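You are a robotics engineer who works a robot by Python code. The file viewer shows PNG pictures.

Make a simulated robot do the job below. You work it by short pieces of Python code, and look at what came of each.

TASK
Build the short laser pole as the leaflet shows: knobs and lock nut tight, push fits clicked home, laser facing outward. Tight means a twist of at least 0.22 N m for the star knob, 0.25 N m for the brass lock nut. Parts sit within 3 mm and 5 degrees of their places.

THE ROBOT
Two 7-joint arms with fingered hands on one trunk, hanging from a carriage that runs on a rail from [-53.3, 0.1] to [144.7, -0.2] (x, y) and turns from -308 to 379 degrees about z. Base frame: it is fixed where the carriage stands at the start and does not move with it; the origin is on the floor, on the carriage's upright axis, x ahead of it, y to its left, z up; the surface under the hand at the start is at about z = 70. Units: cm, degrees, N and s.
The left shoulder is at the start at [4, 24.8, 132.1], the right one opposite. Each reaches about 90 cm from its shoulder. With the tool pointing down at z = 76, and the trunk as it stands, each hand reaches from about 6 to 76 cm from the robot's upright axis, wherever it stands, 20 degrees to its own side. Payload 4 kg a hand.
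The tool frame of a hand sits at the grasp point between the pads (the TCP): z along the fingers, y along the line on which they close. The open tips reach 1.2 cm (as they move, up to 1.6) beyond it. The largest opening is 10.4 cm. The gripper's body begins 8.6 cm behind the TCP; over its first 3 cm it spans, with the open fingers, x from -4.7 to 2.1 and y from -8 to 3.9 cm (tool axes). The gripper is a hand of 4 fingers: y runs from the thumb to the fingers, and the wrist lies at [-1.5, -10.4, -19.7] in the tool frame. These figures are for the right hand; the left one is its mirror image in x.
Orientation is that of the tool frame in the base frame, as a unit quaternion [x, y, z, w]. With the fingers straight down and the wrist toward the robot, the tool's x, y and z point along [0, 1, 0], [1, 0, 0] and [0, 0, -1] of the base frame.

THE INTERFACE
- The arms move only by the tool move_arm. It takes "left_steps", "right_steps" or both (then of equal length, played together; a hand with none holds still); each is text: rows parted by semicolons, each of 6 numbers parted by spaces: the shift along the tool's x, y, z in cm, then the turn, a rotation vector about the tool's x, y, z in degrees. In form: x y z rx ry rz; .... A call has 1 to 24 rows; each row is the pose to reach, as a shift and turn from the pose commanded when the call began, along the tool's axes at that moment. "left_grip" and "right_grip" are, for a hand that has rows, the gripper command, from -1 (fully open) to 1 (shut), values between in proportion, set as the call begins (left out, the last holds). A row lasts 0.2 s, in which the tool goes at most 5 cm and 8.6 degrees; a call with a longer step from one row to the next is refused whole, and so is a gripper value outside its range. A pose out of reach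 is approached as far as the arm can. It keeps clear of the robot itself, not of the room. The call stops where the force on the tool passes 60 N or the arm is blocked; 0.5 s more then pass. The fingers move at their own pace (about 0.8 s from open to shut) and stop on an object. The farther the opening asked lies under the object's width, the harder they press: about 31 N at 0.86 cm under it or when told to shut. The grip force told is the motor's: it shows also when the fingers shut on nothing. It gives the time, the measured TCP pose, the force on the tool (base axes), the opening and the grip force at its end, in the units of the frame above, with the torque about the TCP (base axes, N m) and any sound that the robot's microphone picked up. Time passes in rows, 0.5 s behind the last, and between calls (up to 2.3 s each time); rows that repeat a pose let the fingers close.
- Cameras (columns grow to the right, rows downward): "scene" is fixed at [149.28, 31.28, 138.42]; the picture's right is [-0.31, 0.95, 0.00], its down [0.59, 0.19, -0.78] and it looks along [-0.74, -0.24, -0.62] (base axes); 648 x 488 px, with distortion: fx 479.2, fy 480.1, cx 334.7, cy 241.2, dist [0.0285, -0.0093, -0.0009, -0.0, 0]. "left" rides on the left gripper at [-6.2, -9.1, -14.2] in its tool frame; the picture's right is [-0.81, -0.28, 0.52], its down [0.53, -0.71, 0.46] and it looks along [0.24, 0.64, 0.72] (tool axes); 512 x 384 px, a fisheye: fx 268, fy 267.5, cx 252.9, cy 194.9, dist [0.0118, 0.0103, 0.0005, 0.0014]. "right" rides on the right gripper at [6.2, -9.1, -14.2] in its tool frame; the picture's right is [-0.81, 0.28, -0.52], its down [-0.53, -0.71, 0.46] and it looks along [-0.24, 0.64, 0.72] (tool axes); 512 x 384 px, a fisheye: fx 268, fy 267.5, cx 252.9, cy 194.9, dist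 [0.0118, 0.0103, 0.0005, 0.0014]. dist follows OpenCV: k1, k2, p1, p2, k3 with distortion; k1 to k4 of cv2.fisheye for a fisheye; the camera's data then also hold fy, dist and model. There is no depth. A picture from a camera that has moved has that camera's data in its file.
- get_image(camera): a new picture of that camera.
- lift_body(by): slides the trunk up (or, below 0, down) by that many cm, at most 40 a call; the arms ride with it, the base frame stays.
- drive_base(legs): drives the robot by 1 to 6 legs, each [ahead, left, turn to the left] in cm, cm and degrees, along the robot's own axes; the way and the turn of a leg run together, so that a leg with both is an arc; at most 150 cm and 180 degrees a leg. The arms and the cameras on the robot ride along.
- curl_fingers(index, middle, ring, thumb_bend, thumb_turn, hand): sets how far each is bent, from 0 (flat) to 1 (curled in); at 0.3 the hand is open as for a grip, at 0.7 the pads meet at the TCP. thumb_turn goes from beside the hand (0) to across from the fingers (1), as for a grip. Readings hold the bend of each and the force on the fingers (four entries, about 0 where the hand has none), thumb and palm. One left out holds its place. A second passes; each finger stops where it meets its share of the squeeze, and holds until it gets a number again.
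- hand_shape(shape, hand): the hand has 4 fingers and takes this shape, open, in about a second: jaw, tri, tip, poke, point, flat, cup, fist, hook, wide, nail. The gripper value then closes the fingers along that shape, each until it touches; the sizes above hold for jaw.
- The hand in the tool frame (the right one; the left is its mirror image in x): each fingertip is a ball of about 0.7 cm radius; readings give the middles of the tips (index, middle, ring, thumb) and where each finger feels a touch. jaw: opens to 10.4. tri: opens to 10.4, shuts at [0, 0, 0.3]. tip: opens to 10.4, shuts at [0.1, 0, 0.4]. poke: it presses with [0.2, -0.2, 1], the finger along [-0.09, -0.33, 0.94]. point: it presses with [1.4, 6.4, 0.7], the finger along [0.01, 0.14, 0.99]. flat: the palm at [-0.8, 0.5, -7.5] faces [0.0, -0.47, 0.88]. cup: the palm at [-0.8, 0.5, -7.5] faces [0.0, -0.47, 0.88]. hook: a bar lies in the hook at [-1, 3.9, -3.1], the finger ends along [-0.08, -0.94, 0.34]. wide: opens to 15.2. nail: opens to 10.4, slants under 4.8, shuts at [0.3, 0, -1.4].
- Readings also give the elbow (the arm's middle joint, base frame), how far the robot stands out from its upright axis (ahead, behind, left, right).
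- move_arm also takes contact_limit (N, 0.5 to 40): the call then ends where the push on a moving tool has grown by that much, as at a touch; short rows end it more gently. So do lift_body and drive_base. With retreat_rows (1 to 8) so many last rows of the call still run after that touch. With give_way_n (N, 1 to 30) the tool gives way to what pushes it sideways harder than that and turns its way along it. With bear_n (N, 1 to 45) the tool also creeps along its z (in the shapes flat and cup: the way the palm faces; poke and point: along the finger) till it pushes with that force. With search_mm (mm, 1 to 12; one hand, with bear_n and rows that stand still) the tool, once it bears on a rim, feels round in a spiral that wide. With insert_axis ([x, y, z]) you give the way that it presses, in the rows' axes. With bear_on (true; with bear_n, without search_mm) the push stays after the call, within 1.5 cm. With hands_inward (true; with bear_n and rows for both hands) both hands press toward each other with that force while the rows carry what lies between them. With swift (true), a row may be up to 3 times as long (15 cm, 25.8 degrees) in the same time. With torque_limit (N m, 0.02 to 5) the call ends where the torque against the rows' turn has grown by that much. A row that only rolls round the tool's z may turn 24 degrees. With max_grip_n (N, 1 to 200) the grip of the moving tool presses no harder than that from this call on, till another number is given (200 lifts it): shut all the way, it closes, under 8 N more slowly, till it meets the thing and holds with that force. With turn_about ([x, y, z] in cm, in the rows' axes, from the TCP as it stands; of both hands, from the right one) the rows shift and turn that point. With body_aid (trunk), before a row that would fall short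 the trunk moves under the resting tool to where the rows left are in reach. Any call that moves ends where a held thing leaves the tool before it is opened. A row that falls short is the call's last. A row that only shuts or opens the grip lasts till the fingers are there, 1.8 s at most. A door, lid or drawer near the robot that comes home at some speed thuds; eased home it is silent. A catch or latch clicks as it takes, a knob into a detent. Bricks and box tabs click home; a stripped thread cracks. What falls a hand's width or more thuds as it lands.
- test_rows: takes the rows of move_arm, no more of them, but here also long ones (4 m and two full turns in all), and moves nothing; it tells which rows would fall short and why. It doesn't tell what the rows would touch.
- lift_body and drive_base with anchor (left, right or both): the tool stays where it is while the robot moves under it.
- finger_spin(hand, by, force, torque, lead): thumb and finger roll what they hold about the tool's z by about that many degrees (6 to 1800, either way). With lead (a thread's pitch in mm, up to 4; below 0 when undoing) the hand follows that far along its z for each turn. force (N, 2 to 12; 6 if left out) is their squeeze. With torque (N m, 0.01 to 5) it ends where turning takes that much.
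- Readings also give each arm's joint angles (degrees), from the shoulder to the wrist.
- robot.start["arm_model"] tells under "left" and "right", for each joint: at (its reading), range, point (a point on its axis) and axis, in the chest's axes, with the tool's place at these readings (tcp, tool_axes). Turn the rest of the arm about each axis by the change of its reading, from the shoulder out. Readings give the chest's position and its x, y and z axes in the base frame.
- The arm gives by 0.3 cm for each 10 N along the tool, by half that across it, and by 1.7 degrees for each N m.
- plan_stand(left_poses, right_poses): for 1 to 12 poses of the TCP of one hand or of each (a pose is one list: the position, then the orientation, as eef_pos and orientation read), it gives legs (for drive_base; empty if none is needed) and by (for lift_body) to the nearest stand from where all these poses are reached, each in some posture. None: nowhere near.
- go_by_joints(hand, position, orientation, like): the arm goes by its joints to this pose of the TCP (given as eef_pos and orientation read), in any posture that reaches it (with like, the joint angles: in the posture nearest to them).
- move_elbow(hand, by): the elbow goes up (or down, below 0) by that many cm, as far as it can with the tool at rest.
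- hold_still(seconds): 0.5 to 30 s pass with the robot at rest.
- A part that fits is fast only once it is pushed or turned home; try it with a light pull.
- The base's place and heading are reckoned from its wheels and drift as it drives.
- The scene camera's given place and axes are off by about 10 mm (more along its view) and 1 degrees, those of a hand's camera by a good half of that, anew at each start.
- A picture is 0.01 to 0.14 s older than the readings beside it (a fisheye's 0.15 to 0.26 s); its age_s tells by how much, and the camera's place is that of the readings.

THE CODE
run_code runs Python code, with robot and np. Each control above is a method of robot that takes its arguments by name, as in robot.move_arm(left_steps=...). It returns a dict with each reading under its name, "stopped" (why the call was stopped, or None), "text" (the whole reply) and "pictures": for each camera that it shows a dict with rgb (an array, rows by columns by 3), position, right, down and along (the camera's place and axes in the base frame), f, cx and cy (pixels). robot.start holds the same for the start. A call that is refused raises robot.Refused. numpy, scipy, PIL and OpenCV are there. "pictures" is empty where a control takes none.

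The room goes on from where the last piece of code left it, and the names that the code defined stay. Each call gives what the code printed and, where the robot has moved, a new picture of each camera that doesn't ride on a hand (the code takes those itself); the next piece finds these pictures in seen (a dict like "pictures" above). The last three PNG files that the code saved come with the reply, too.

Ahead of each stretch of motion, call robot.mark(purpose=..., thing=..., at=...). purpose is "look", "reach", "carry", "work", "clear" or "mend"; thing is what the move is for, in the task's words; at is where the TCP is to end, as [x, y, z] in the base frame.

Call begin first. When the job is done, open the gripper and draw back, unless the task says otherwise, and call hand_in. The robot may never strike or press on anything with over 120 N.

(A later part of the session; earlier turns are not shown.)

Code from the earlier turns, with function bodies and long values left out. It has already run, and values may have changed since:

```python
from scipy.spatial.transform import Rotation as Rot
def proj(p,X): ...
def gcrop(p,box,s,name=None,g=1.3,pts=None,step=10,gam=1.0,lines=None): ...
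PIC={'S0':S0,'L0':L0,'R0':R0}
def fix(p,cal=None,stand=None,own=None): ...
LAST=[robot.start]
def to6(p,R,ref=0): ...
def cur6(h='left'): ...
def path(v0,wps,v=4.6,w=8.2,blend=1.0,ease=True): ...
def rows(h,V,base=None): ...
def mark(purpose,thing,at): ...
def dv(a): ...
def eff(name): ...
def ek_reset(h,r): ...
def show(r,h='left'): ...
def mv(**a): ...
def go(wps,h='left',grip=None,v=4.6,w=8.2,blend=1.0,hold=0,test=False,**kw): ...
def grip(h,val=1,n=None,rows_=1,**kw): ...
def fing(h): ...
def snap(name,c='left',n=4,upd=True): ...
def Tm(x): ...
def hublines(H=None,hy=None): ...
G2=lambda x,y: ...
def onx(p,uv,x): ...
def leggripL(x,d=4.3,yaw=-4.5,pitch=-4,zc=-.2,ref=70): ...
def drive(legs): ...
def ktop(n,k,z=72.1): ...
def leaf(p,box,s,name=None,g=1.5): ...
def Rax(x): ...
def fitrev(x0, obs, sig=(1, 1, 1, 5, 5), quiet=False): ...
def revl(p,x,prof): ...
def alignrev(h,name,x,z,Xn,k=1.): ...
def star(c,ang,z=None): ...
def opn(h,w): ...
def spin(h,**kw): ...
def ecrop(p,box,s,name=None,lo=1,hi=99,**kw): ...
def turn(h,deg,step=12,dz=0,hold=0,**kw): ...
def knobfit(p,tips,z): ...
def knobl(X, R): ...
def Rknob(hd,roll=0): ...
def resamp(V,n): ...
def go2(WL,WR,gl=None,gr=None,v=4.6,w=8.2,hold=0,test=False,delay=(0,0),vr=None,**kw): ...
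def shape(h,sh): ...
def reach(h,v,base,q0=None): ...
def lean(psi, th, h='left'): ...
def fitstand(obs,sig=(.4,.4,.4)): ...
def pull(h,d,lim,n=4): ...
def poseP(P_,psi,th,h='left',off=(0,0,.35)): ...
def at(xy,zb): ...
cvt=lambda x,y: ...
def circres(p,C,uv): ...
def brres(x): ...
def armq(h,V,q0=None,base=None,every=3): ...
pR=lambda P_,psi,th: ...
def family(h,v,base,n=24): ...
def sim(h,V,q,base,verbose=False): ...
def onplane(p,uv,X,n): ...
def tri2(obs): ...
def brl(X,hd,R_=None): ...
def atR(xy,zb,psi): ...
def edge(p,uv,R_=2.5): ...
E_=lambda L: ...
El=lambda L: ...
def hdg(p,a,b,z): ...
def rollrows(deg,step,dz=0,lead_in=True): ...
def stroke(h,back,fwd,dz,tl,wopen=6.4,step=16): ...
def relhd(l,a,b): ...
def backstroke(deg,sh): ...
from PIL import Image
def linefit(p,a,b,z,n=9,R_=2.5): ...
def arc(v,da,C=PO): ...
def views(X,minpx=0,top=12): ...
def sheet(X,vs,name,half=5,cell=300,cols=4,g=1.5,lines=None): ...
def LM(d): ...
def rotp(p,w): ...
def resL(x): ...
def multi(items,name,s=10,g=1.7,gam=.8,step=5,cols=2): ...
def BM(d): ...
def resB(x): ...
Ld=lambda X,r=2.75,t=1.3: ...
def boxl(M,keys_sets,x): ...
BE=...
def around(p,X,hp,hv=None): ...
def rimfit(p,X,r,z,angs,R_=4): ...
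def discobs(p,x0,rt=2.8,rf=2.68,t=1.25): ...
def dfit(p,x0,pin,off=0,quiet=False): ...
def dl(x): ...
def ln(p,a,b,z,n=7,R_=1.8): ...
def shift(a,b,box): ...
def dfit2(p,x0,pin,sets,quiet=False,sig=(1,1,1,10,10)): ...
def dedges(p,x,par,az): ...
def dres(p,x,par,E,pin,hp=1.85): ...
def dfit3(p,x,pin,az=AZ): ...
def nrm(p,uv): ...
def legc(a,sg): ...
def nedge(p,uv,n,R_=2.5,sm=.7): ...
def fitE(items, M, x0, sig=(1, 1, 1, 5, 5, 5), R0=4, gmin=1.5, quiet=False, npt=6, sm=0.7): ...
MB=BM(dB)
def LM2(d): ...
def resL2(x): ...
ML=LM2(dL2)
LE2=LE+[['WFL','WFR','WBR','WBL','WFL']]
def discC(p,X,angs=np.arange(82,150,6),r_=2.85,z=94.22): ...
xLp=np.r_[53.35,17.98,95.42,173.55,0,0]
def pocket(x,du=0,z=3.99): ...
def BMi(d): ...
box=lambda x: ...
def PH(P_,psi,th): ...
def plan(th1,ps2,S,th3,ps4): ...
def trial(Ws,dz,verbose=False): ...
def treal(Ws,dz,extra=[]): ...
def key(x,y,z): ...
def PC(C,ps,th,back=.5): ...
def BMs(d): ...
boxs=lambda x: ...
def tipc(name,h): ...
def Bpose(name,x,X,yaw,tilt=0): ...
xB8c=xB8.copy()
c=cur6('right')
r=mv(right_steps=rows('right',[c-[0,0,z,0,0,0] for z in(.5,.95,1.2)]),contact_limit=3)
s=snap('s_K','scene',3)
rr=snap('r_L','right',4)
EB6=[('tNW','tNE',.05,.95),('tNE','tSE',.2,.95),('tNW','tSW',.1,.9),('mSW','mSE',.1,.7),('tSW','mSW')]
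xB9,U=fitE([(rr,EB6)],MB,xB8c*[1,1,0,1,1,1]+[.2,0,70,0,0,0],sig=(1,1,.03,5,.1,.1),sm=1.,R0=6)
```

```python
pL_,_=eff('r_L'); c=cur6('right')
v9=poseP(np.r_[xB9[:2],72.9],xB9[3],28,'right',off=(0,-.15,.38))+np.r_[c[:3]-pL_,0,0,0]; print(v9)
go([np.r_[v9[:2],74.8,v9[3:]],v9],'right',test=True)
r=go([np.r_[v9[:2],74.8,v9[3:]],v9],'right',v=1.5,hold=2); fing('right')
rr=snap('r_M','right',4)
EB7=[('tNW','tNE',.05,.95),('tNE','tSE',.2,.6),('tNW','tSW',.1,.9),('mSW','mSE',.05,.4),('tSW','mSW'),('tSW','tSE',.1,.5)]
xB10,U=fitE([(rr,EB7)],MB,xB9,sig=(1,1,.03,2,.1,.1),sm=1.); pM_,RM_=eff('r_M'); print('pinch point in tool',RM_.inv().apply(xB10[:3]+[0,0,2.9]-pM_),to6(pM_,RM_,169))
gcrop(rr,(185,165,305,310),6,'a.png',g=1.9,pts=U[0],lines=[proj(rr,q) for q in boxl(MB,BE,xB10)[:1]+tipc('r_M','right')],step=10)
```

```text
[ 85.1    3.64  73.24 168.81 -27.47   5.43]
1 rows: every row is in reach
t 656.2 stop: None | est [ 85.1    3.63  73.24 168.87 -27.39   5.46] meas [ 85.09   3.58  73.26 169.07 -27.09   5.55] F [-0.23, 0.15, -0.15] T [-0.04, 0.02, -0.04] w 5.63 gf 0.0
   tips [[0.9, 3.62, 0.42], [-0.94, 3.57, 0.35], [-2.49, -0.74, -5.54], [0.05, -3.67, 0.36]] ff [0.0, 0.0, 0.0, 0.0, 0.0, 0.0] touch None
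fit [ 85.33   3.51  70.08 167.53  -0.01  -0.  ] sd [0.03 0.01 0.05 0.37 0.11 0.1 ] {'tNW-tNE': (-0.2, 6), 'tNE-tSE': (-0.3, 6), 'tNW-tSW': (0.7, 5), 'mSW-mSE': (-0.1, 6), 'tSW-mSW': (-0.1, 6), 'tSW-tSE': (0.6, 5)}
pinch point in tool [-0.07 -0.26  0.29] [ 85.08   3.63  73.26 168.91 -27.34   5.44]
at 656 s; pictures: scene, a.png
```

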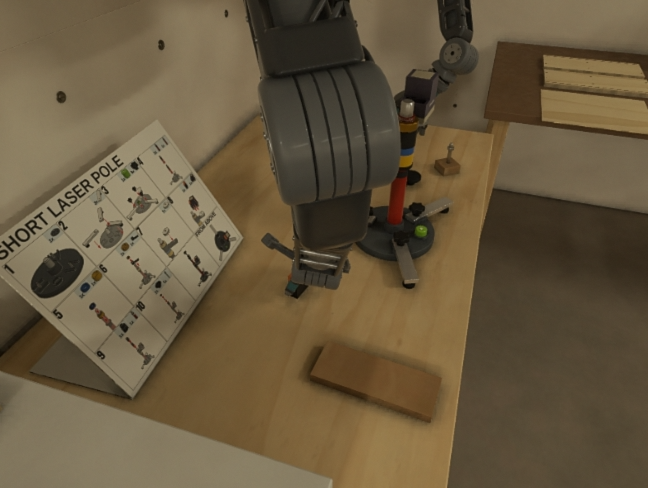

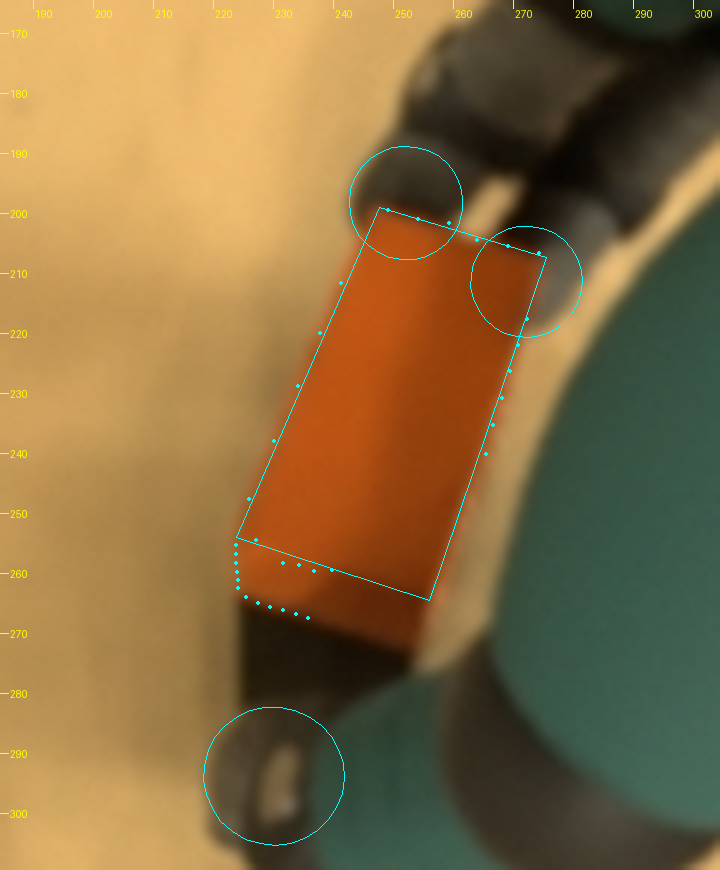

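```python
c=cur6('right'); v10=poseP(np.r_[xB10[:2],72.95],168.0,28,'right',off=(0.03,-.18,.38))+np.r_[c[:3]-pM_,0,0,0]; print(v10-c)
r=go([v10],'right'); r=grip('right',1,10,rows_=3)
rr=snap('r_N','right',4)
EB8=[('tNW','tNE',.05,.95),('tNE','tSE',.2,.6),('tNW','tSW',.1,.9),('tSW','mSW'),('mSW','mSE',.02,.2)]
xB11,U=fitE([(rr,EB8)],MB,xB10,sig=(1,1,.03,2,.3,.3),sm=1.); pN_,RN_=eff('r_N')
Rb=RN_.inv()*Tm(xB11); cb=RN_.inv().apply(xB11[:3]-pN_)
T_=[Rb.inv().apply(np.array(t_)-cb) for t_ in r['right_touch'] if t_]; print(np.array(T_))
if min(r['right_finger forces'][:2])>2.5:
    c=cur6('right'); r=go([c+[0,0,.5,0,0,0],c+[0,0,1.5,0,0,0]],'right',v=.8,hold=1); fing('right')
snap('r_O','right',4); s=snap('s_O','scene',3)
print('shift',shift(PIC['r_N'],PIC['r_O'],(235,195,275,255)))
multi([('r_N',(205,175,295,300)),('r_O',(205,175,295,300))],'a.png',s=7,g=1.5,gam=1,step=10)
```

```text
[ 0.11  0.12  0.01 -0.91 -0.05  0.38]
t 656.7 stop: None | est [ 85.17   3.72  73.28 168.02 -27.42   5.82] meas [ 85.09   3.6   73.32 168.13 -27.55   5.82] F [-0.2, 0.2, -0.9] T [0.03, 0.01, -0.02] w 5.63 gf 0.1
t 658.5 stop: None | est [ 85.15   3.7   73.29 168.05 -27.41   5.84] meas [ 85.05   3.6   73.33 168.22 -27.36   5.94] F [0.08, 0.04, 0.14] T [0.0, 0.01, -0.01] w 3.67 gf 10.5
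   tips [[0.74, 2.46, 0.4], [-0.91, 2.51, 0.39], [-2.47, -0.65, -6.32], [-0.01, -2.71, 0.28]] ff [5.0, 5.0, 0.1, 0.1, 9.9, 0.1] touch [[0.77, 2.02, 0.4], [-0.91, 2.02, 0.4], None, [-0.04, -2.26, 0.31]]
fit [ 85.18   3.4   70.18 167.78  -0.11  -0.08] sd [0.05 0.03 0.05 0.39 0.32 0.31] {'tNW-tNE': (-0.1, 6), 'tNE-tSE': (-0.6, 6), 'tNW-tSW': (0.4, 6), 'tSW-mSW': (-0.1, 6), 'mSW-mSE': (0.1, 6)}
[[ 2.13  0.61  3.13]
 [ 2.13 -0.87  2.34]
 [-2.15 -0.17  2.84]]
t 659.3 stop: None | est [ 85.14   3.69  74.82 168.08 -27.44   5.84] meas [ 85.15   3.74  74.86 168.22 -27.45   5.87] F [0.1, 0.2, -0.7] T [-0.01, -0.01, -0.01] w 3.67 gf 10.0
   tips [[0.74, 2.46, 0.4], [-0.91, 2.51, 0.39], [-2.46, -0.58, -6.52], [-0.17, -2.69, 0.32]] ff [4.6, 4.9, 0.1, 0.0, 9.5, 0.1] touch [[0.8, 1.95, 0.43], [-0.94, 1.95, 0.36], None, [-0.09, -2.17, 0.25]]
shift [-0.03  0.72]
at 659 s; pictures: scene, a.png
```

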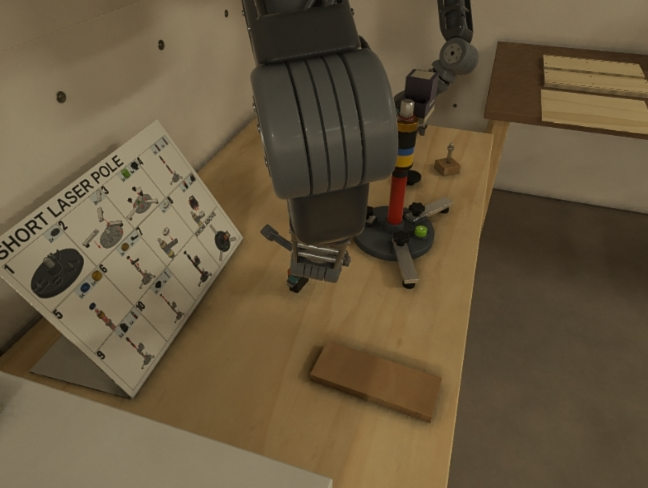

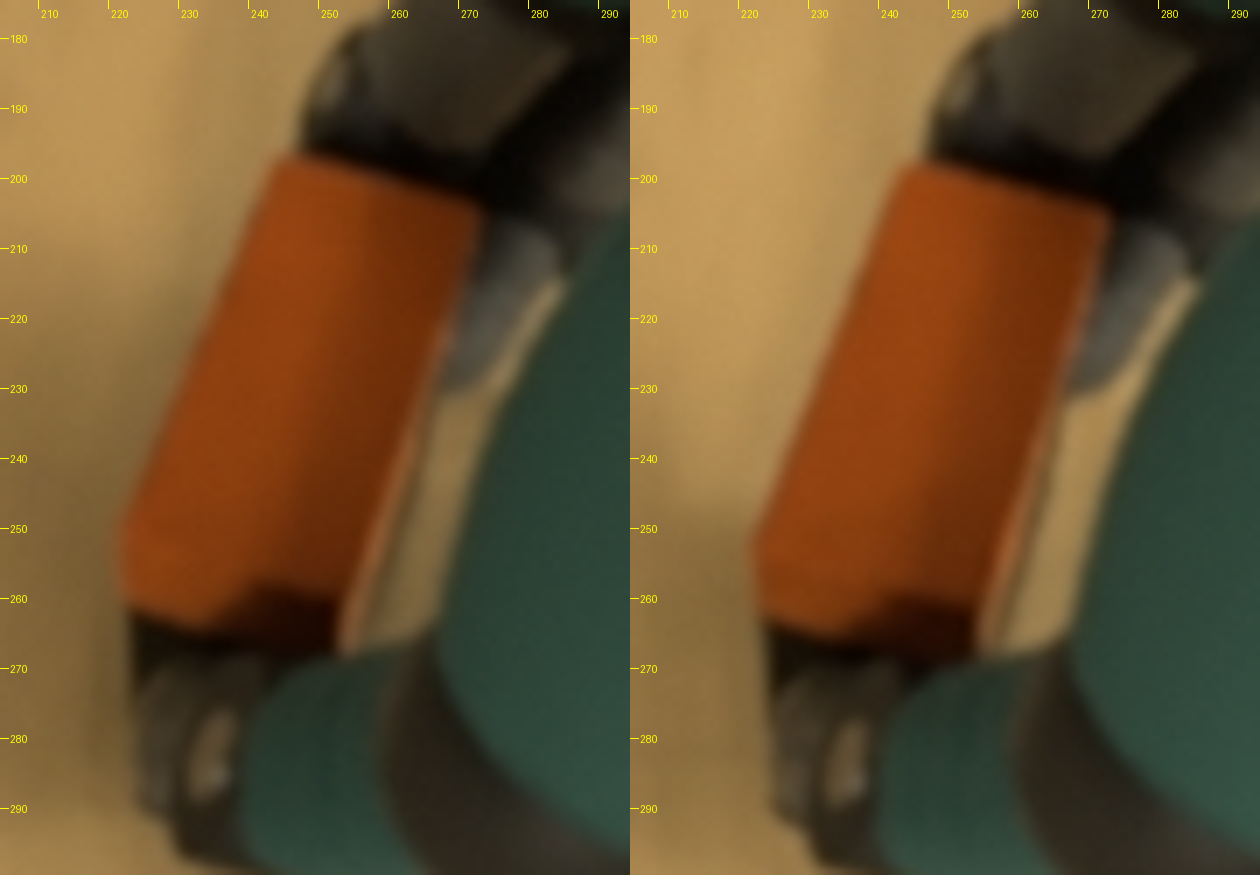

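```python
rN=fix(PIC['r_N']); xB12,U=fitE([(rN,EB8)],MB,np.r_[xB11[:2],70.03,xB11[3],0,0],sig=(1,1,.005,2,.05,.05),sm=1.)
W2=[Bpose('r_N',xB12,[76,4,97.5],152),Bpose('r_N',xB12,[66,6,102],120),Bpose('r_N',xB12,[57.5,9.5,104],88),Bpose('r_N',xB12,pocket(xLp,-.75,7.0),83.55),Bpose('r_N',xB12,pocket(xLp,-.6,5.3),83.55)]
# Bpose is relative to the present pose and the picture's pose, so take the lift out
dz=cur6('right')[:3]-eff('r_N')[0]; W2=[w-np.r_[dz,0,0,0] for w in W2]; print(np.array(W2))
V=path(cur6('right')+[0,0,12,0,0,0],W2); t=robot.test_rows(right_steps=rows('right',V-[0,0,12,0,0,0]))['text'].split('\n')[0]; print(t)
if t.startswith('every'):
    mark('carry','battery',W2[-1]-[0,0,3,0,0,0])
    r=robot.lift_body(by=12); ek_reset('left',r); ek_reset('right',r); show(r,'right'); fing('right')
    if not r['stopped'] and min(r['right_finger forces'][:2])>2.5:
        r=go(W2,'right',v=3.6,w=6.5,hold=3); fing('right')
rr=snap('r_P','right',5); s=snap('s_P','scene',3)
xBu0=np.r_[pocket(xLp,-.6,5.3),83.55,0,0]
a_=gcrop(rr,(140,160,300,350),4,None,g=2.0,gam=.8,lines=[proj(rr,q) for q in boxl(MB,BE,xBu0)[:2]+boxl(ML,LE2,xLp)],step=10)
b_=gcrop(rr,(140,160,300,350),4,None,g=2.0,gam=.8,step=10)
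im=Image.new('RGB',(a_.width*2,a_.height)); im.paste(a_,(0,0)); im.paste(b_,(a_.width,0)); im.save('a.png')
```

```text
fit [ 85.1    3.38  70.03 168.21  -0.01  -0.  ] sd [0.01 0.01 0.01 0.35 0.05 0.05] {'tNW-tNE': (-0.5, 6), 'tNE-tSE': (-0.6, 4), 'tNW-tSW': (0.3, 6), 'tSW-mSW': (-0.0, 6), 'mSW-mSE': (0.3, 6)}
[[ 76.12   4.28 100.78 151.87 -24.72  13.26]
 [ 66.25   6.18 105.28 119.87 -13.94  24.34]
 [ 57.81   9.51 107.28  87.87   1.08  28.03]
 [ 56.83  17.61 105.7   83.42   3.25  27.86]
 [ 56.69  17.63 104.    83.42   3.25  27.86]]
every row is in reach
t 661.4 stop: None | est [ 85.15   3.67  86.7  168.13 -27.55   5.82] meas [ 85.15   3.67  86.7  168.13 -27.55   5.82] F [0.2, 0.6, -0.8] T [-0.01, 0.0, -0.03] w 3.67 gf 10.2
   tips [[0.74, 2.46, 0.4], [-0.91, 2.51, 0.39], [-2.46, -0.58, -6.52], [-0.17, -2.69, 0.32]] ff [4.5, 4.8, 0.1, 0.0, 9.4, 0.0] touch [[0.77, 2.01, 0.39], [-0.93, 2.0, 0.41], None, [-0.13, -2.25, 0.29]]
t 665.8 stop: None | est [ 56.66  17.58 104.21  83.54   3.28  27.99] meas [ 56.63  17.6  104.3   83.64   3.16  27.76] F [-0.53, -0.15, -0.59] T [-0.03, -0.04, 0.03] w 3.57 gf 10.2
   tips [[0.74, 2.46, 0.4], [-0.86, 2.53, 0.51], [-2.53, -0.43, -6.61], [-0.06, -2.71, 0.27]] ff [4.8, 4.7, 0.1, 0.0, 9.4, 0.0] touch [[0.84, 2.01, 0.35], [-0.8, 2.0, 0.39], None, [-0.03, -2.22, 0.32]]
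at 666 s; pictures: scene, a.png
```

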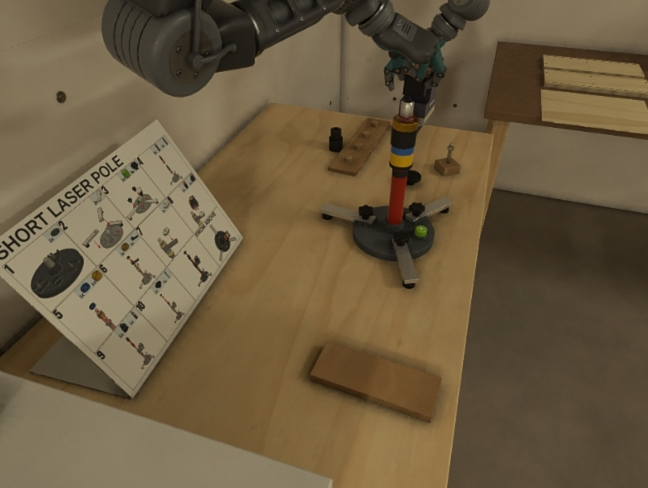

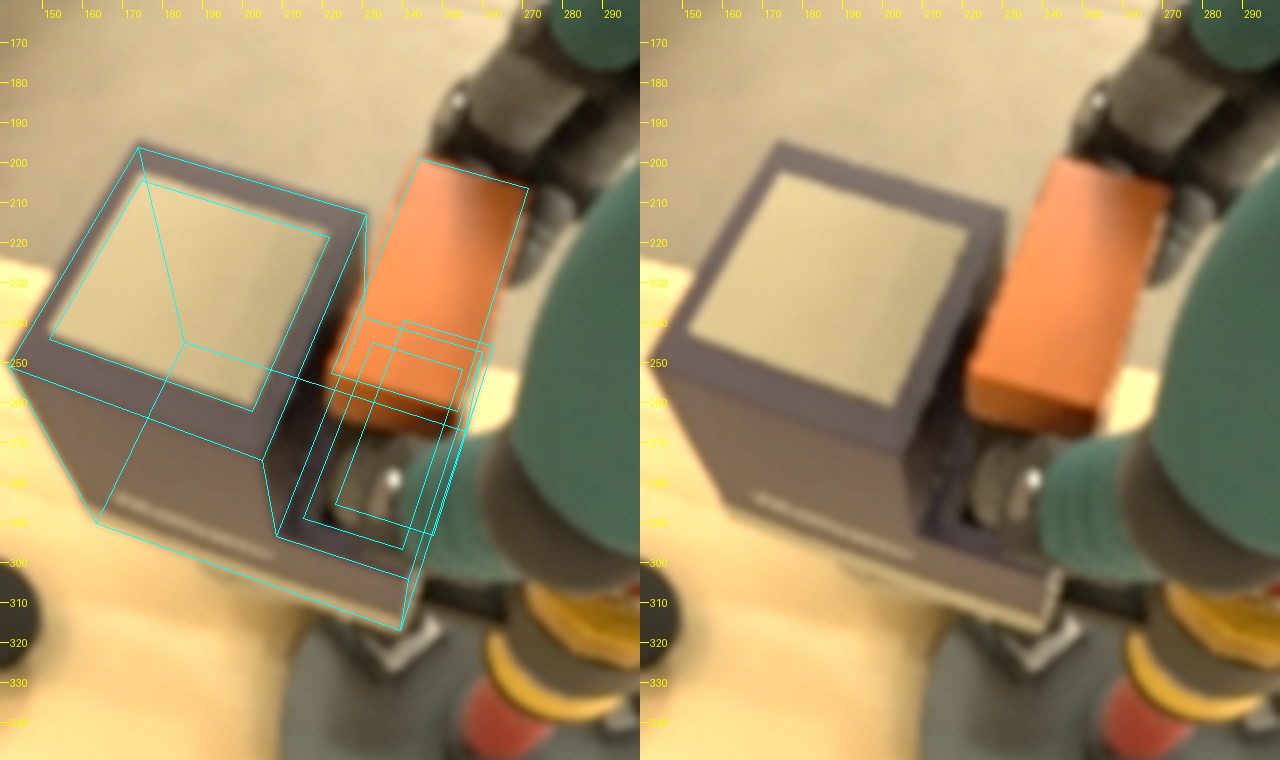

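```python
ELr=[('WFL','WFR'),('WFR','WBR'),('WBL','WFL'),('WBL','WBR'),('TFR','TBR'),('TFL','TFR',.3,.9),('TFL','BFL'),('BFL','BBL',.3,.9),('RBL','BBL')]
xLr,U1=fitE([(rr,ELr)],ML,xLp,sig=(1,1,.15,3,.5,.5),sm=1.)
pP_,RP_=eff('r_P'); D_=RP_*RN_.inv(); x0=np.r_[pP_+D_.apply(xB12[:3]-pN_),(D_*Tm(xB12)).as_euler('ZYX',degrees=True)]; print('battery if unshifted',x0)
EB9=[('tNW','tNE',.05,.95),('tNE','tSE',.2,.6),('tNW','tSW',.1,.9),('tSW','mSW'),('mSW','mSE',.05,.4),('tSW','tSE',.1,.6)]
xBp,U2=fitE([(rr,EB9)],MB,x0,sig=(.3,.3,.05,3,2,2),sm=1.)
def rel(xb,xl): return Tm(xl).inv().apply(xb[:3]-pocket(xl)), (Tm(xl).inv()*Tm(xb)).as_euler('ZYX',degrees=True)
print(rel(x0,xLr),rel(xBp,xLr))
multi([('r_N',(205,185,285,300)),('r_P',(205,185,285,300),[proj(rr,q) for q in boxl(MB,BE,xBp)[:1]])],'a.png',s=8,g=1.7,gam=.9,step=10)
gcrop(s,(380,55,450,125),12,'b.png',g=2.2,gam=.8,lines=[proj(s,q) for q in boxl(MB,BE,xBp)[1:2]+boxl(ML,LE2,xLr)[1:3]],step=5)
```

```text
fit [ 53.59  17.77  95.87 173.67   1.39   0.65] sd [0.03 0.02 0.04 0.26 0.25 0.19] {'WFL-WFR': (-0.1, 6), 'WFR-WBR': (0.1, 6), 'WBL-WFL': (0.1, 6), 'WBL-WBR': (-0.0, 6), 'TFR-TBR': (0.3, 6), 'TFL-TFR': (-0.1, 6), 'TFL-BFL': (-0.1, 6), 'BFL-BBL': (0.0, 6), 'RBL-BBL': (-0.5, 6)}
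battery if unshifted [ 56.35  17.65 100.96  83.67  -0.06   0.08]
fit [ 56.42  17.21 101.1   81.5    2.31  -0.12] sd [0.1  0.09 0.08 0.54 0.6  1.12] {'tNW-tNE': (-0.1, 6), 'tNE-tSE': (-0.2, 6), 'tNW-tSW': (0.3, 2), 'tSW-mSW': (0.1, 6), 'mSW-mSE': (0.1, 6), 'tSW-tSE': (-0.1, 6)}
(array([-0.43, -0.13,  1.03]), array([-90.  ,  -0.71,   1.46])) (array([-0.55,  0.3 ,  1.16]), array([-92.11,   1.71,   1.29]))
at 666 s; pictures: a.png, b.png
```

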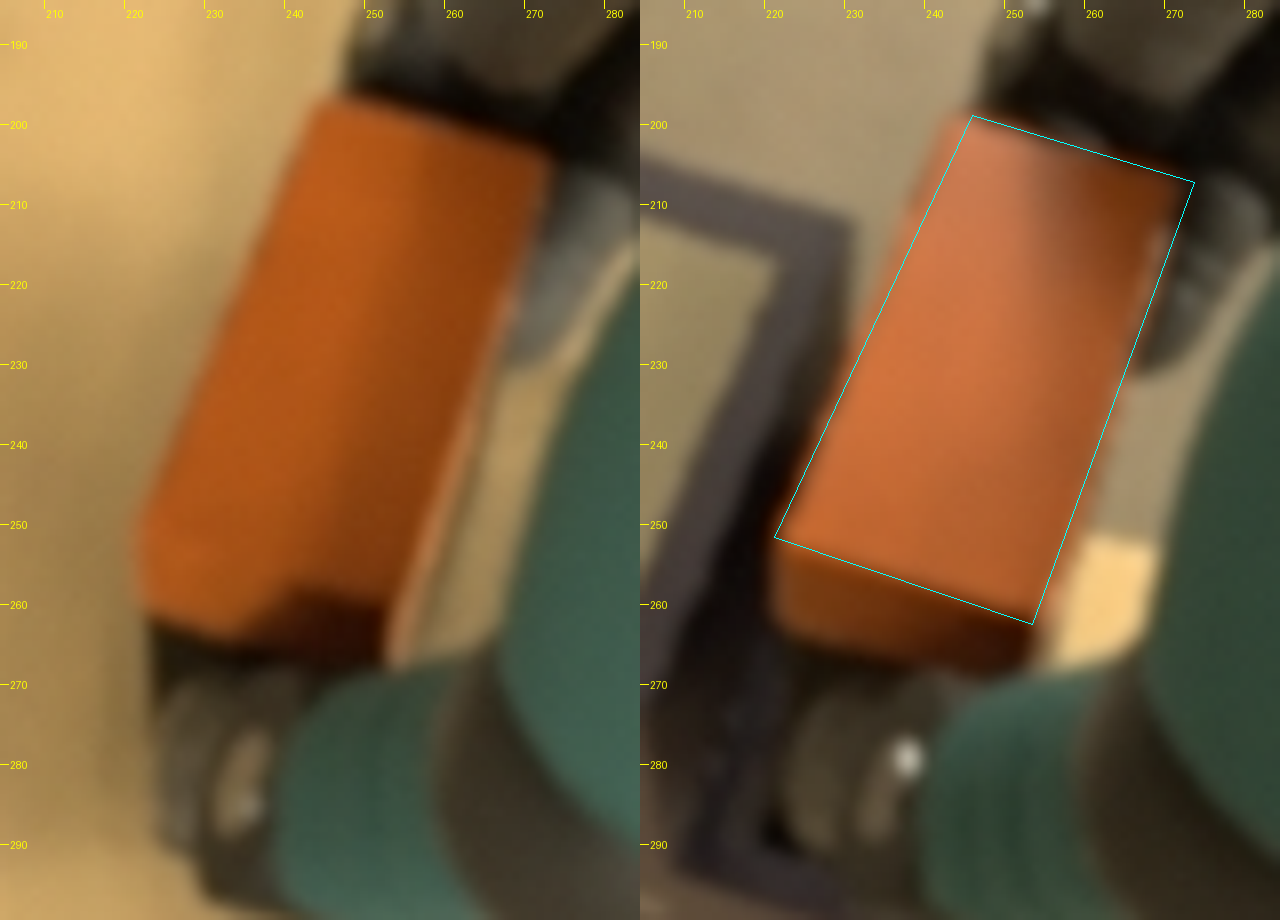

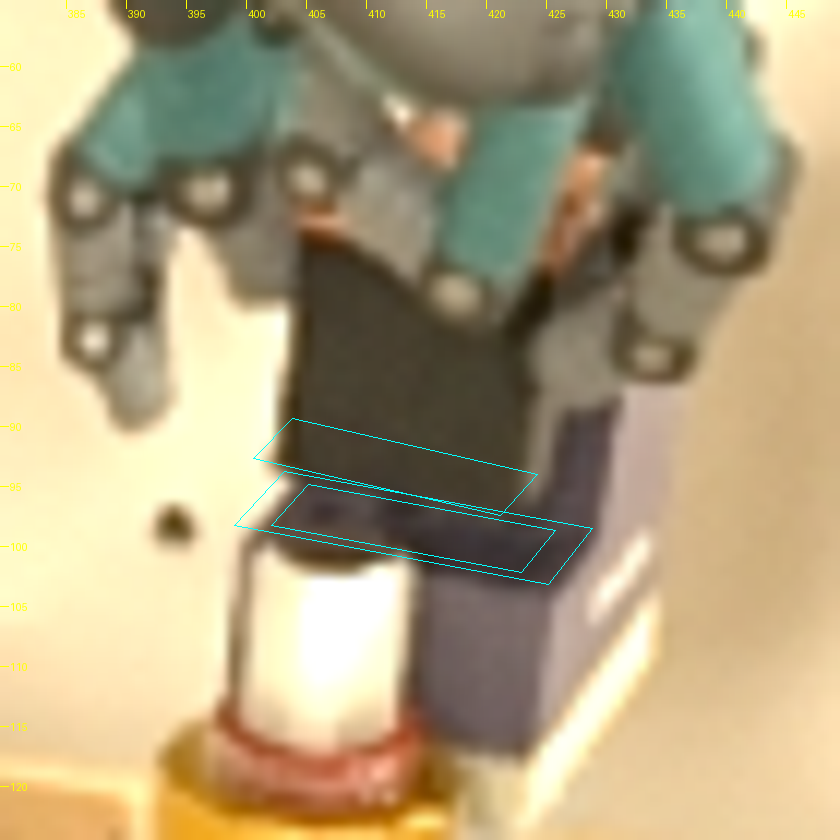

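```python
s=snap('s_P','scene',8)
EB10=[('tNW','tNE',.05,.5),('tSW','mSW'),('mSW','mSE',.05,.4),('tNW','tSW',.6,.95),('tNW','tSW',.05,.35)]
xa,_=fitE([(rN,EB10)],MB,xB12,sig=(.3,.3,.02,2,.3,.3),sm=1.,R0=2.5)
xb,U2=fitE([(rr,EB10)],MB,x0,sig=(.3,.3,.02,2,.3,.3),sm=1.,R0=2.5)
print('change in hand',RP_.inv().apply(xb[:3]-pP_)-RN_.inv().apply(xa[:3]-pN_),xb[3]-x0[3]-(xa[3]-xB12[3]))
ESb=[('bSE','mSE',.1,.9),('bNE','mNE',.15,.45),('bSE','bNE',.02,.2),('mSE','mNE',.03,.15)]
xs_b,U3=fitE([(s,ESb)],MB,x0,sig=(.02,1,1,.1,.3,.1),sm=.6,R0=2.5)
ESl=[('RBL','BBL',.2,.9),('BBR','BFR'),('BBR','BBL',.05,.4),('TFR','BFR',.65,.9),('RBR','BBR')]
xs_l,U4=fitE([(s,ESl)],ML,xLp,sig=(.02,1,1,.1,.1,.1),sm=.6,R0=2.5)
print('scene rel',rel(xs_b,xs_l))
gcrop(s,(385,65,445,125),15,'b.png',g=1.9,gam=.8,pts=np.r_[U3[0],U4[0]],step=5)
for zz in(95.42,95.65): 
    xl_,_=fitE([(rr,ELr)],ML,np.r_[xLp[:2],zz,xLp[3:]],sig=(1,1,.005,3,.5,.5),sm=1.,quiet=True); print(zz,xl_,rel(xb,xl_))
```

```text
fit [ 85.09   3.38  70.06 168.13  -0.28  -0.13] sd [0.04 0.03 0.04 0.3  0.44 0.33] {'tNW-tNE': (-0.5, 6), 'tSW-mSW': (-0.2, 6), 'mSW-mSE': (0.4, 6), 'tNW-tSW': (0.1, 12)}
fit [ 56.32  17.49 100.95  84.17   0.08   0.07] sd [0.03 0.03 0.02 0.28 0.32 0.29] {'tNW-tNE': (0.2, 6), 'tSW-mSW': (0.0, 6), 'mSW-mSE': (-0.2, 6), 'tNW-tSW': (-0.0, 12)}
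change in hand [-0.   -0.17  0.04] 0.5794977326285391
fit [ 56.35  17.49 101.    83.66   0.02   0.07] sd [0.02 0.03 0.03 0.1  0.31 0.1 ] {'bSE-mSE': (0.3, 6), 'bNE-mNE': (-0.3, 6), 'bSE-bNE': (0.0, 6), 'mSE-mNE': (-0.0, 6)}
fit [ 53.35  17.91  95.59 173.54   0.    -0.  ] sd [0.02 0.02 0.04 0.1  0.1  0.1 ] {'RBL-BBL': (0.3, 6), 'BBR-BFR': (0.1, 6), 'BBR-BBL': (-0.1, 6), 'TFR-BFR': (0.0, 6), 'RBR-BBR': (-0.2, 5)}
scene rel (array([-0.58,  0.09,  1.42]), array([-89.89,   0.02,   0.08]))
95.42 [ 53.23  17.99  95.43 173.98  -0.39   0.86] (array([-0.64,  0.26,  1.55]), array([-89.81,  -0.78,  -0.32]))
95.65 [ 53.34  17.89  95.65 173.16  -0.08   0.54] (array([-0.55,  0.1 ,  1.31]), array([-88.99,  -0.46,  -0.02]))
at 666 s; pictures: b.png
```

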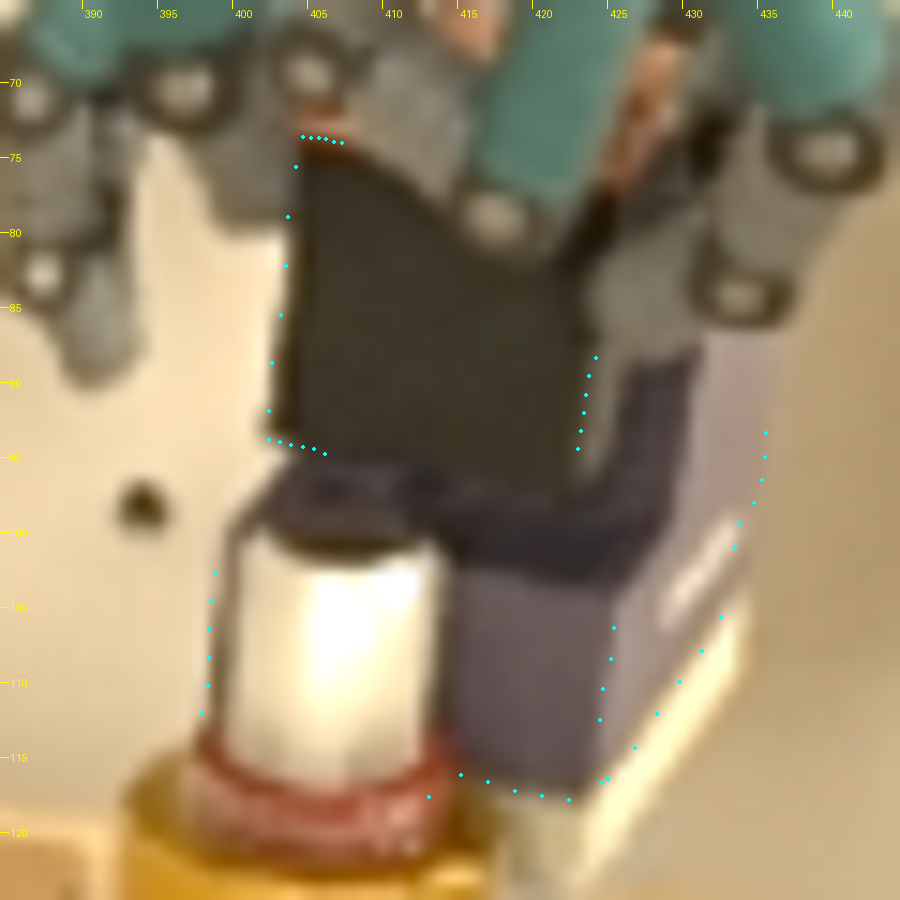

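```python
xbb=xb.copy(); xbb[3:]=[83.9,0,0]
u_=dv(173.55); v_=dv(263.55); u_=np.r_[u_[:2],0]; v_=np.r_[v_[:2],0]
Xn=xb[:3]+.55*u_-.1*v_+[0,0,-1.35+.45]
t=Bpose('r_P',xbb,Xn,83.55,1.5); c=cur6('right'); print(c,t, Rot.from_euler('ZYX',[83.55,0,1.5],degrees=True).apply([0,0,1]))
mark('work','battery',t-[0,0,1.65,0,0,0])
V=[t+[0,0,.55,0,0,0],t]+[t-[0,0,z,0,0,0] for z in(.25,.5,.8,1.1,1.4,1.65)]
r=mv(right_steps=rows('right',V),contact_limit=3); show(r,'right'); fing('right')
rr=snap('r_Q','right',5); s=snap('s_Q','scene',6)
gcrop(rr,(150,170,300,330),6,'a.png',g=2.0,gam=.8,step=10); gcrop(s,(385,65,445,125),14,'b.png',g=1.9,gam=.8,step=5)
```

```text
[ 56.66  17.64 104.24  83.53   3.26  27.94] [ 56.21  17.79 103.33  83.18   3.6   29.41] [ 0.03 -0.    1.  ]
t 668.0 stop: stopped in row 8 (right hand): the force on the tool changed by as much as was asked; the commanded pose now lies on the row's line, as far along as the tool got | est [ 56.18  17.91 102.11  83.38   3.65  29.14] meas [ 56.18  17.91 102.11  83.38   3.65  29.14] F [0.4, 0.2, -2.2] T [0.05, 0.01, -0.01] w 3.55 gf 9.8
    {'stopped in row 8 (right hand)': "the force on the tool changed by as much as was asked; the commanded pose now lies on the row's line, as far along as the tool got"}
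   tips [[0.74, 2.46, 0.4], [-0.86, 2.53, 0.51], [-2.53, -0.43, -6.61], [-0.06, -2.71, 0.27]] ff [5.0, 4.8, 0.1, 0.0, 9.3, 0.0] touch [[0.79, 1.99, 0.4], [-0.8, 2.1, 0.53], None, [0.01, -2.21, 0.33]]
at 668 s; pictures: scene, a.png, b.png
```

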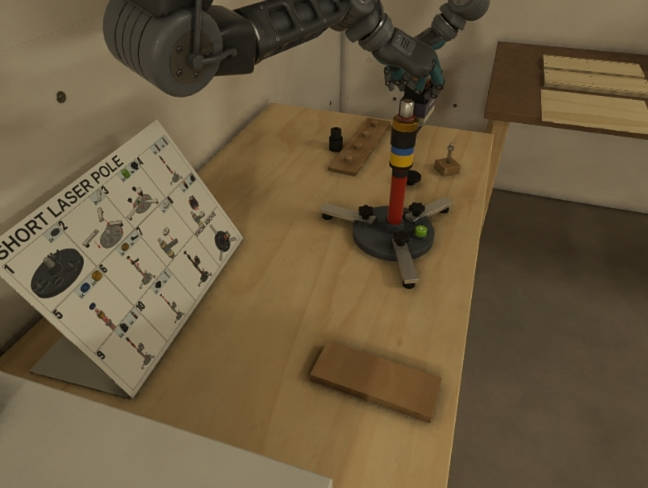

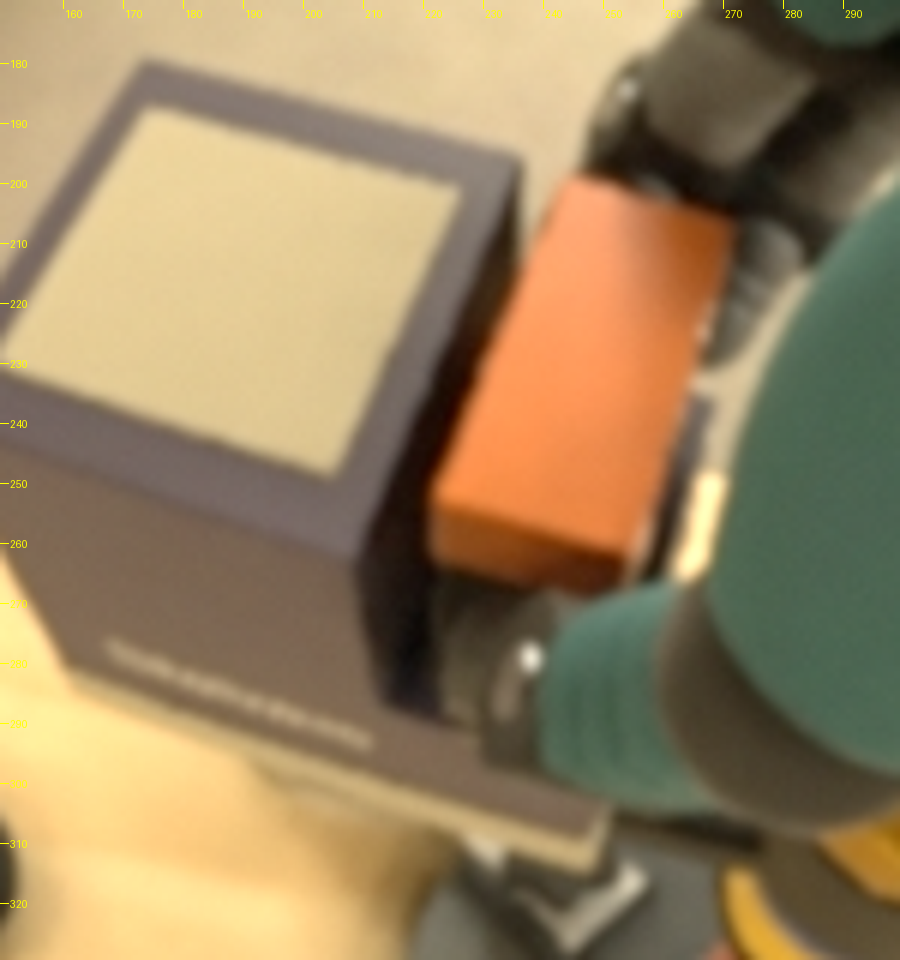

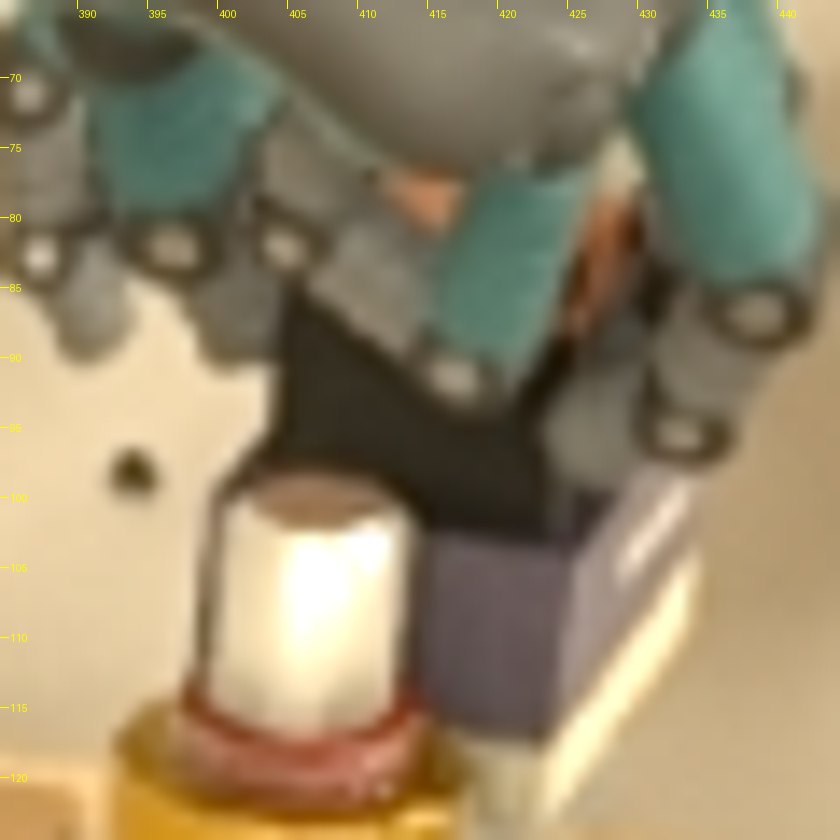

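```python
opn('right',5.2); fing('right')
rr=snap('r_R','right',5); s=snap('s_R','scene',6)
xl_,_=fitE([(rr,ELr[:6])],ML,np.r_[53.34,17.9,95.6,173.5,0,0],sig=(1,1,.01,3,.3,.3),sm=1.)
gcrop(rr,(150,170,300,330),6,'a.png',g=2.0,gam=.8,step=10,lines=[proj(rr,q) for q in boxl(MB,BE,np.r_[pocket(xl_,0,1.22),83.55])[:1]]); gcrop(s,(385,65,445,125),14,'b.png',g=1.9,gam=.8,step=5,lines=[proj(s,q) for q in boxl(MB,BE,np.r_[pocket(xs_l,0,1.22),83.55])[:1]])
```

```text
t 669.2 stop: None | est [ 56.17  17.87 102.06  83.3    3.69  29.17] meas [ 56.17  17.73 102.08  83.27   3.69  29.25] F [0.07, 0.08, -0.98] T [0.02, -0.03, 0.02] w 5.23 gf 0.1
   tips [[0.86, 3.36, 0.47], [-0.89, 3.27, 0.38], [-2.49, -0.65, -5.71], [0.03, -3.37, 0.26]] ff [0.0, 0.0, 0.0, 0.0, 0.1, 0.1] touch None
fit [ 53.34  18.1   95.6  173.53   0.     0.18] sd [0.03 0.03 0.01 0.3  0.22 0.24] {'WFL-WFR': (-0.1, 6), 'WFR-WBR': (-0.0, 6), 'WBL-WFL': (0.1, 6), 'WBL-WBR': (-0.0, 6), 'TFR-TBR': (0.1, 6), 'TFL-TFR': (0.1, 6)}
at 669 s; pictures: scene, a.png, b.png
```

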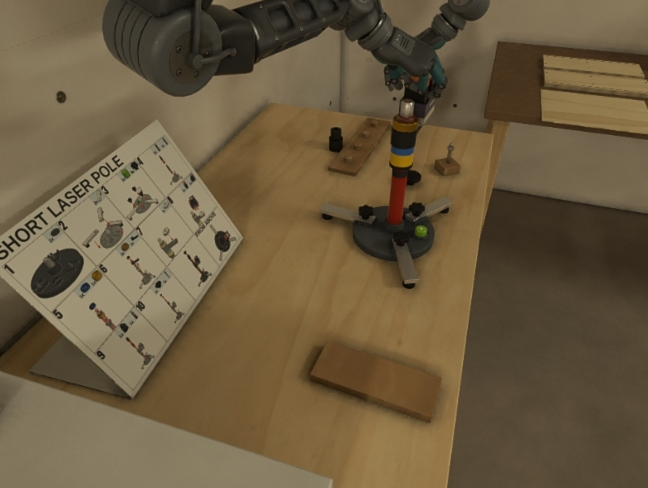

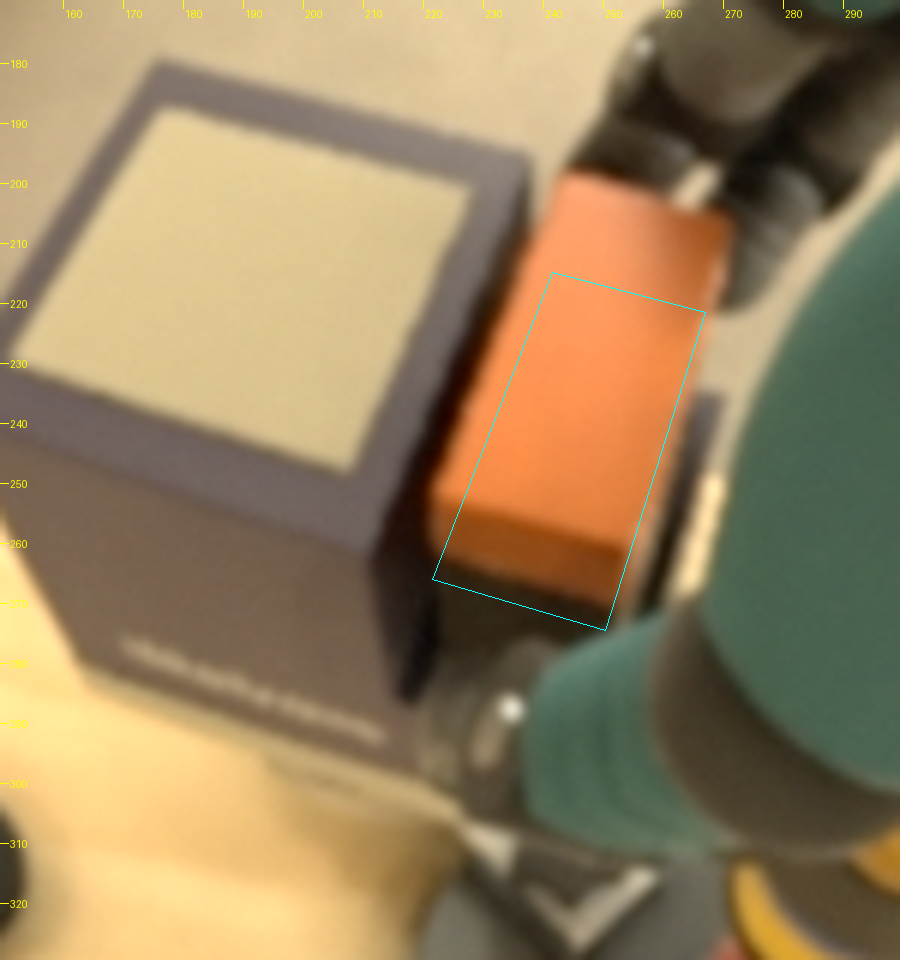

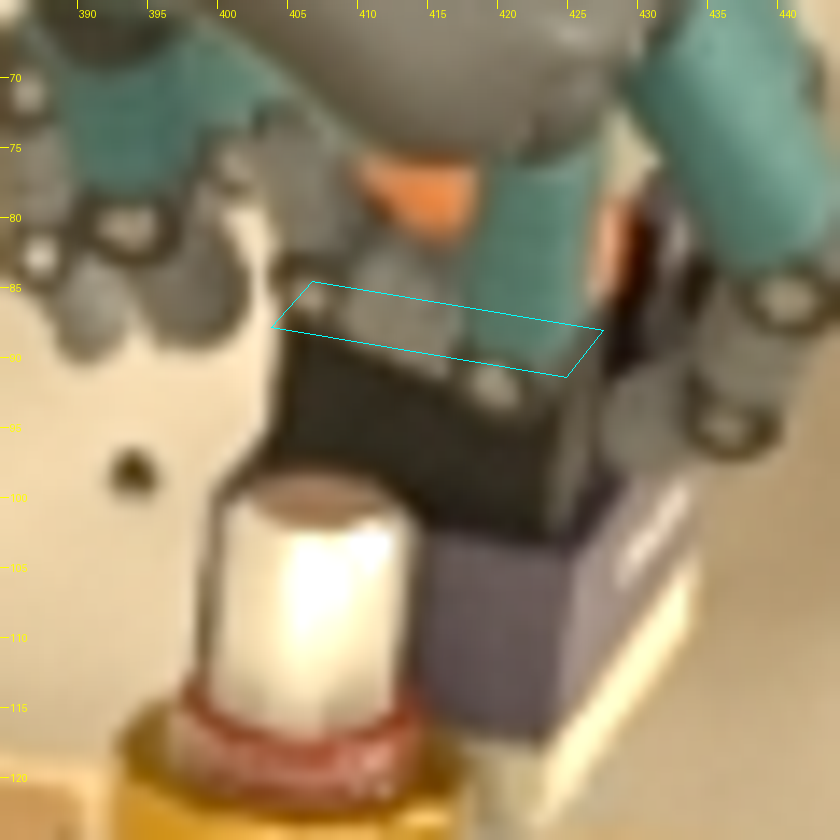

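```python
pR_,RR_=eff('r_R'); c=cur6('right')
xb2,_=fitE([(rr,EB10)],MB,np.r_[pocket(xl_,0,3.2),83.55,0,0],sig=(.3,.3,.15,1,.5,.5),sm=1.,R0=2.5); print(rel(xb2,xl_))
v11=poseP(xb2[:3]+[0,0,4.2],83.55,28,'right',off=(.08,-.15,.38))+np.r_[c[:3]-pR_,0,0,0]; print(v11-c)
mark('work','battery',v11-[0,0,2,0,0,0])
r=go([v11],'right'); r=grip('right',1,14)
c=cur6('right'); V=[c-[0,0,z,0,0,0] for z in(.3,.7,1.1,1.5,1.8,2.0)]
r=mv(right_steps=rows('right',V),contact_limit=12); show(r,'right'); fing('right')
rr=snap('r_S','right',5); s=snap('s_S','scene',6)
gcrop(rr,(150,170,300,330),6,'a.png',g=2.0,gam=.8,step=10); gcrop(s,(385,65,445,125),14,'b.png',g=1.9,gam=.8,step=5,lines=[proj(s,q) for q in boxl(MB,BE,np.r_[pocket(xs_l,0,1.22),83.55])[:1]])
```

```text
fit [55.81 17.81 98.71 84.   -0.04  0.18] sd [0.05 0.07 0.06 0.31 0.48 0.51] {'tNW-tNE': (0.0, 6), 'tSW-mSW': (0.1, 6), 'mSW-mSE': (-0.1, 6), 'tNW-tSW': (0.0, 11)}
(array([-0.04,  0.02, -0.88]), array([-89.54,  -0.22,   0.18]))
[-0.06  0.09  1.13  0.28 -0.54 -1.37]
t 669.8 stop: None | est [ 56.03  17.91 103.21  83.57   3.08  27.86] meas [ 55.91  17.85 103.21  83.63   2.83  28.03] F [-0.7, -0.1, 0.2] T [0.02, 0.02, -0.02] w 5.23 gf 0.0
t 670.9 stop: None | est [ 56.01  17.9  103.2   83.58   3.03  27.87] meas [ 55.93  17.84 103.17  83.64   2.82  27.89] F [-0.12, 0.26, 0.05] T [-0.03, 0.02, 0.01] w 3.89 gf 14.2
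   tips [[0.87, 2.56, 0.46], [-0.81, 2.52, 0.31], [-2.49, -0.67, -5.79], [0.01, -2.67, 0.28]] ff [4.4, 4.5, 0.0, 0.0, 9.0, 0.1] touch [[0.88, 2.08, 0.45], [-0.89, 2.08, 0.24], None, [0.01, -2.15, 0.29]]
t 673.0 stop: stopped in row 6 (right hand): the force on the tool changed by as much as was asked; the commanded pose now lies on the row's line, as far along as the tool got | est [ 56.09  17.84 101.88  83.63   2.96  28.35] meas [ 56.09  17.84 101.88  83.63   2.96  28.35] F [0.8, -1.6, 3.6] T [-0.02, -0.02, -0.07] w 3.82 gf 14.2
    {'heard': 'snap', 'stopped in row 6 (right hand)': "the force on the tool changed by as much as was asked; the commanded pose now lies on the row's line, as far along as the tool got"}
   tips [[0.91, 2.55, 0.31], [-0.83, 2.51, 0.25], [-2.55, -0.39, -6.64], [0.19, -2.77, 0.31]] ff [6.8, 6.2, 0.1, 0.0, 13.4, 0.0] touch [[0.92, 2.17, 0.47], [-0.86, 1.96, 0.3], None, [0.07, -2.18, 0.2]]
at 673 s; pictures: scene, a.png, b.png
```

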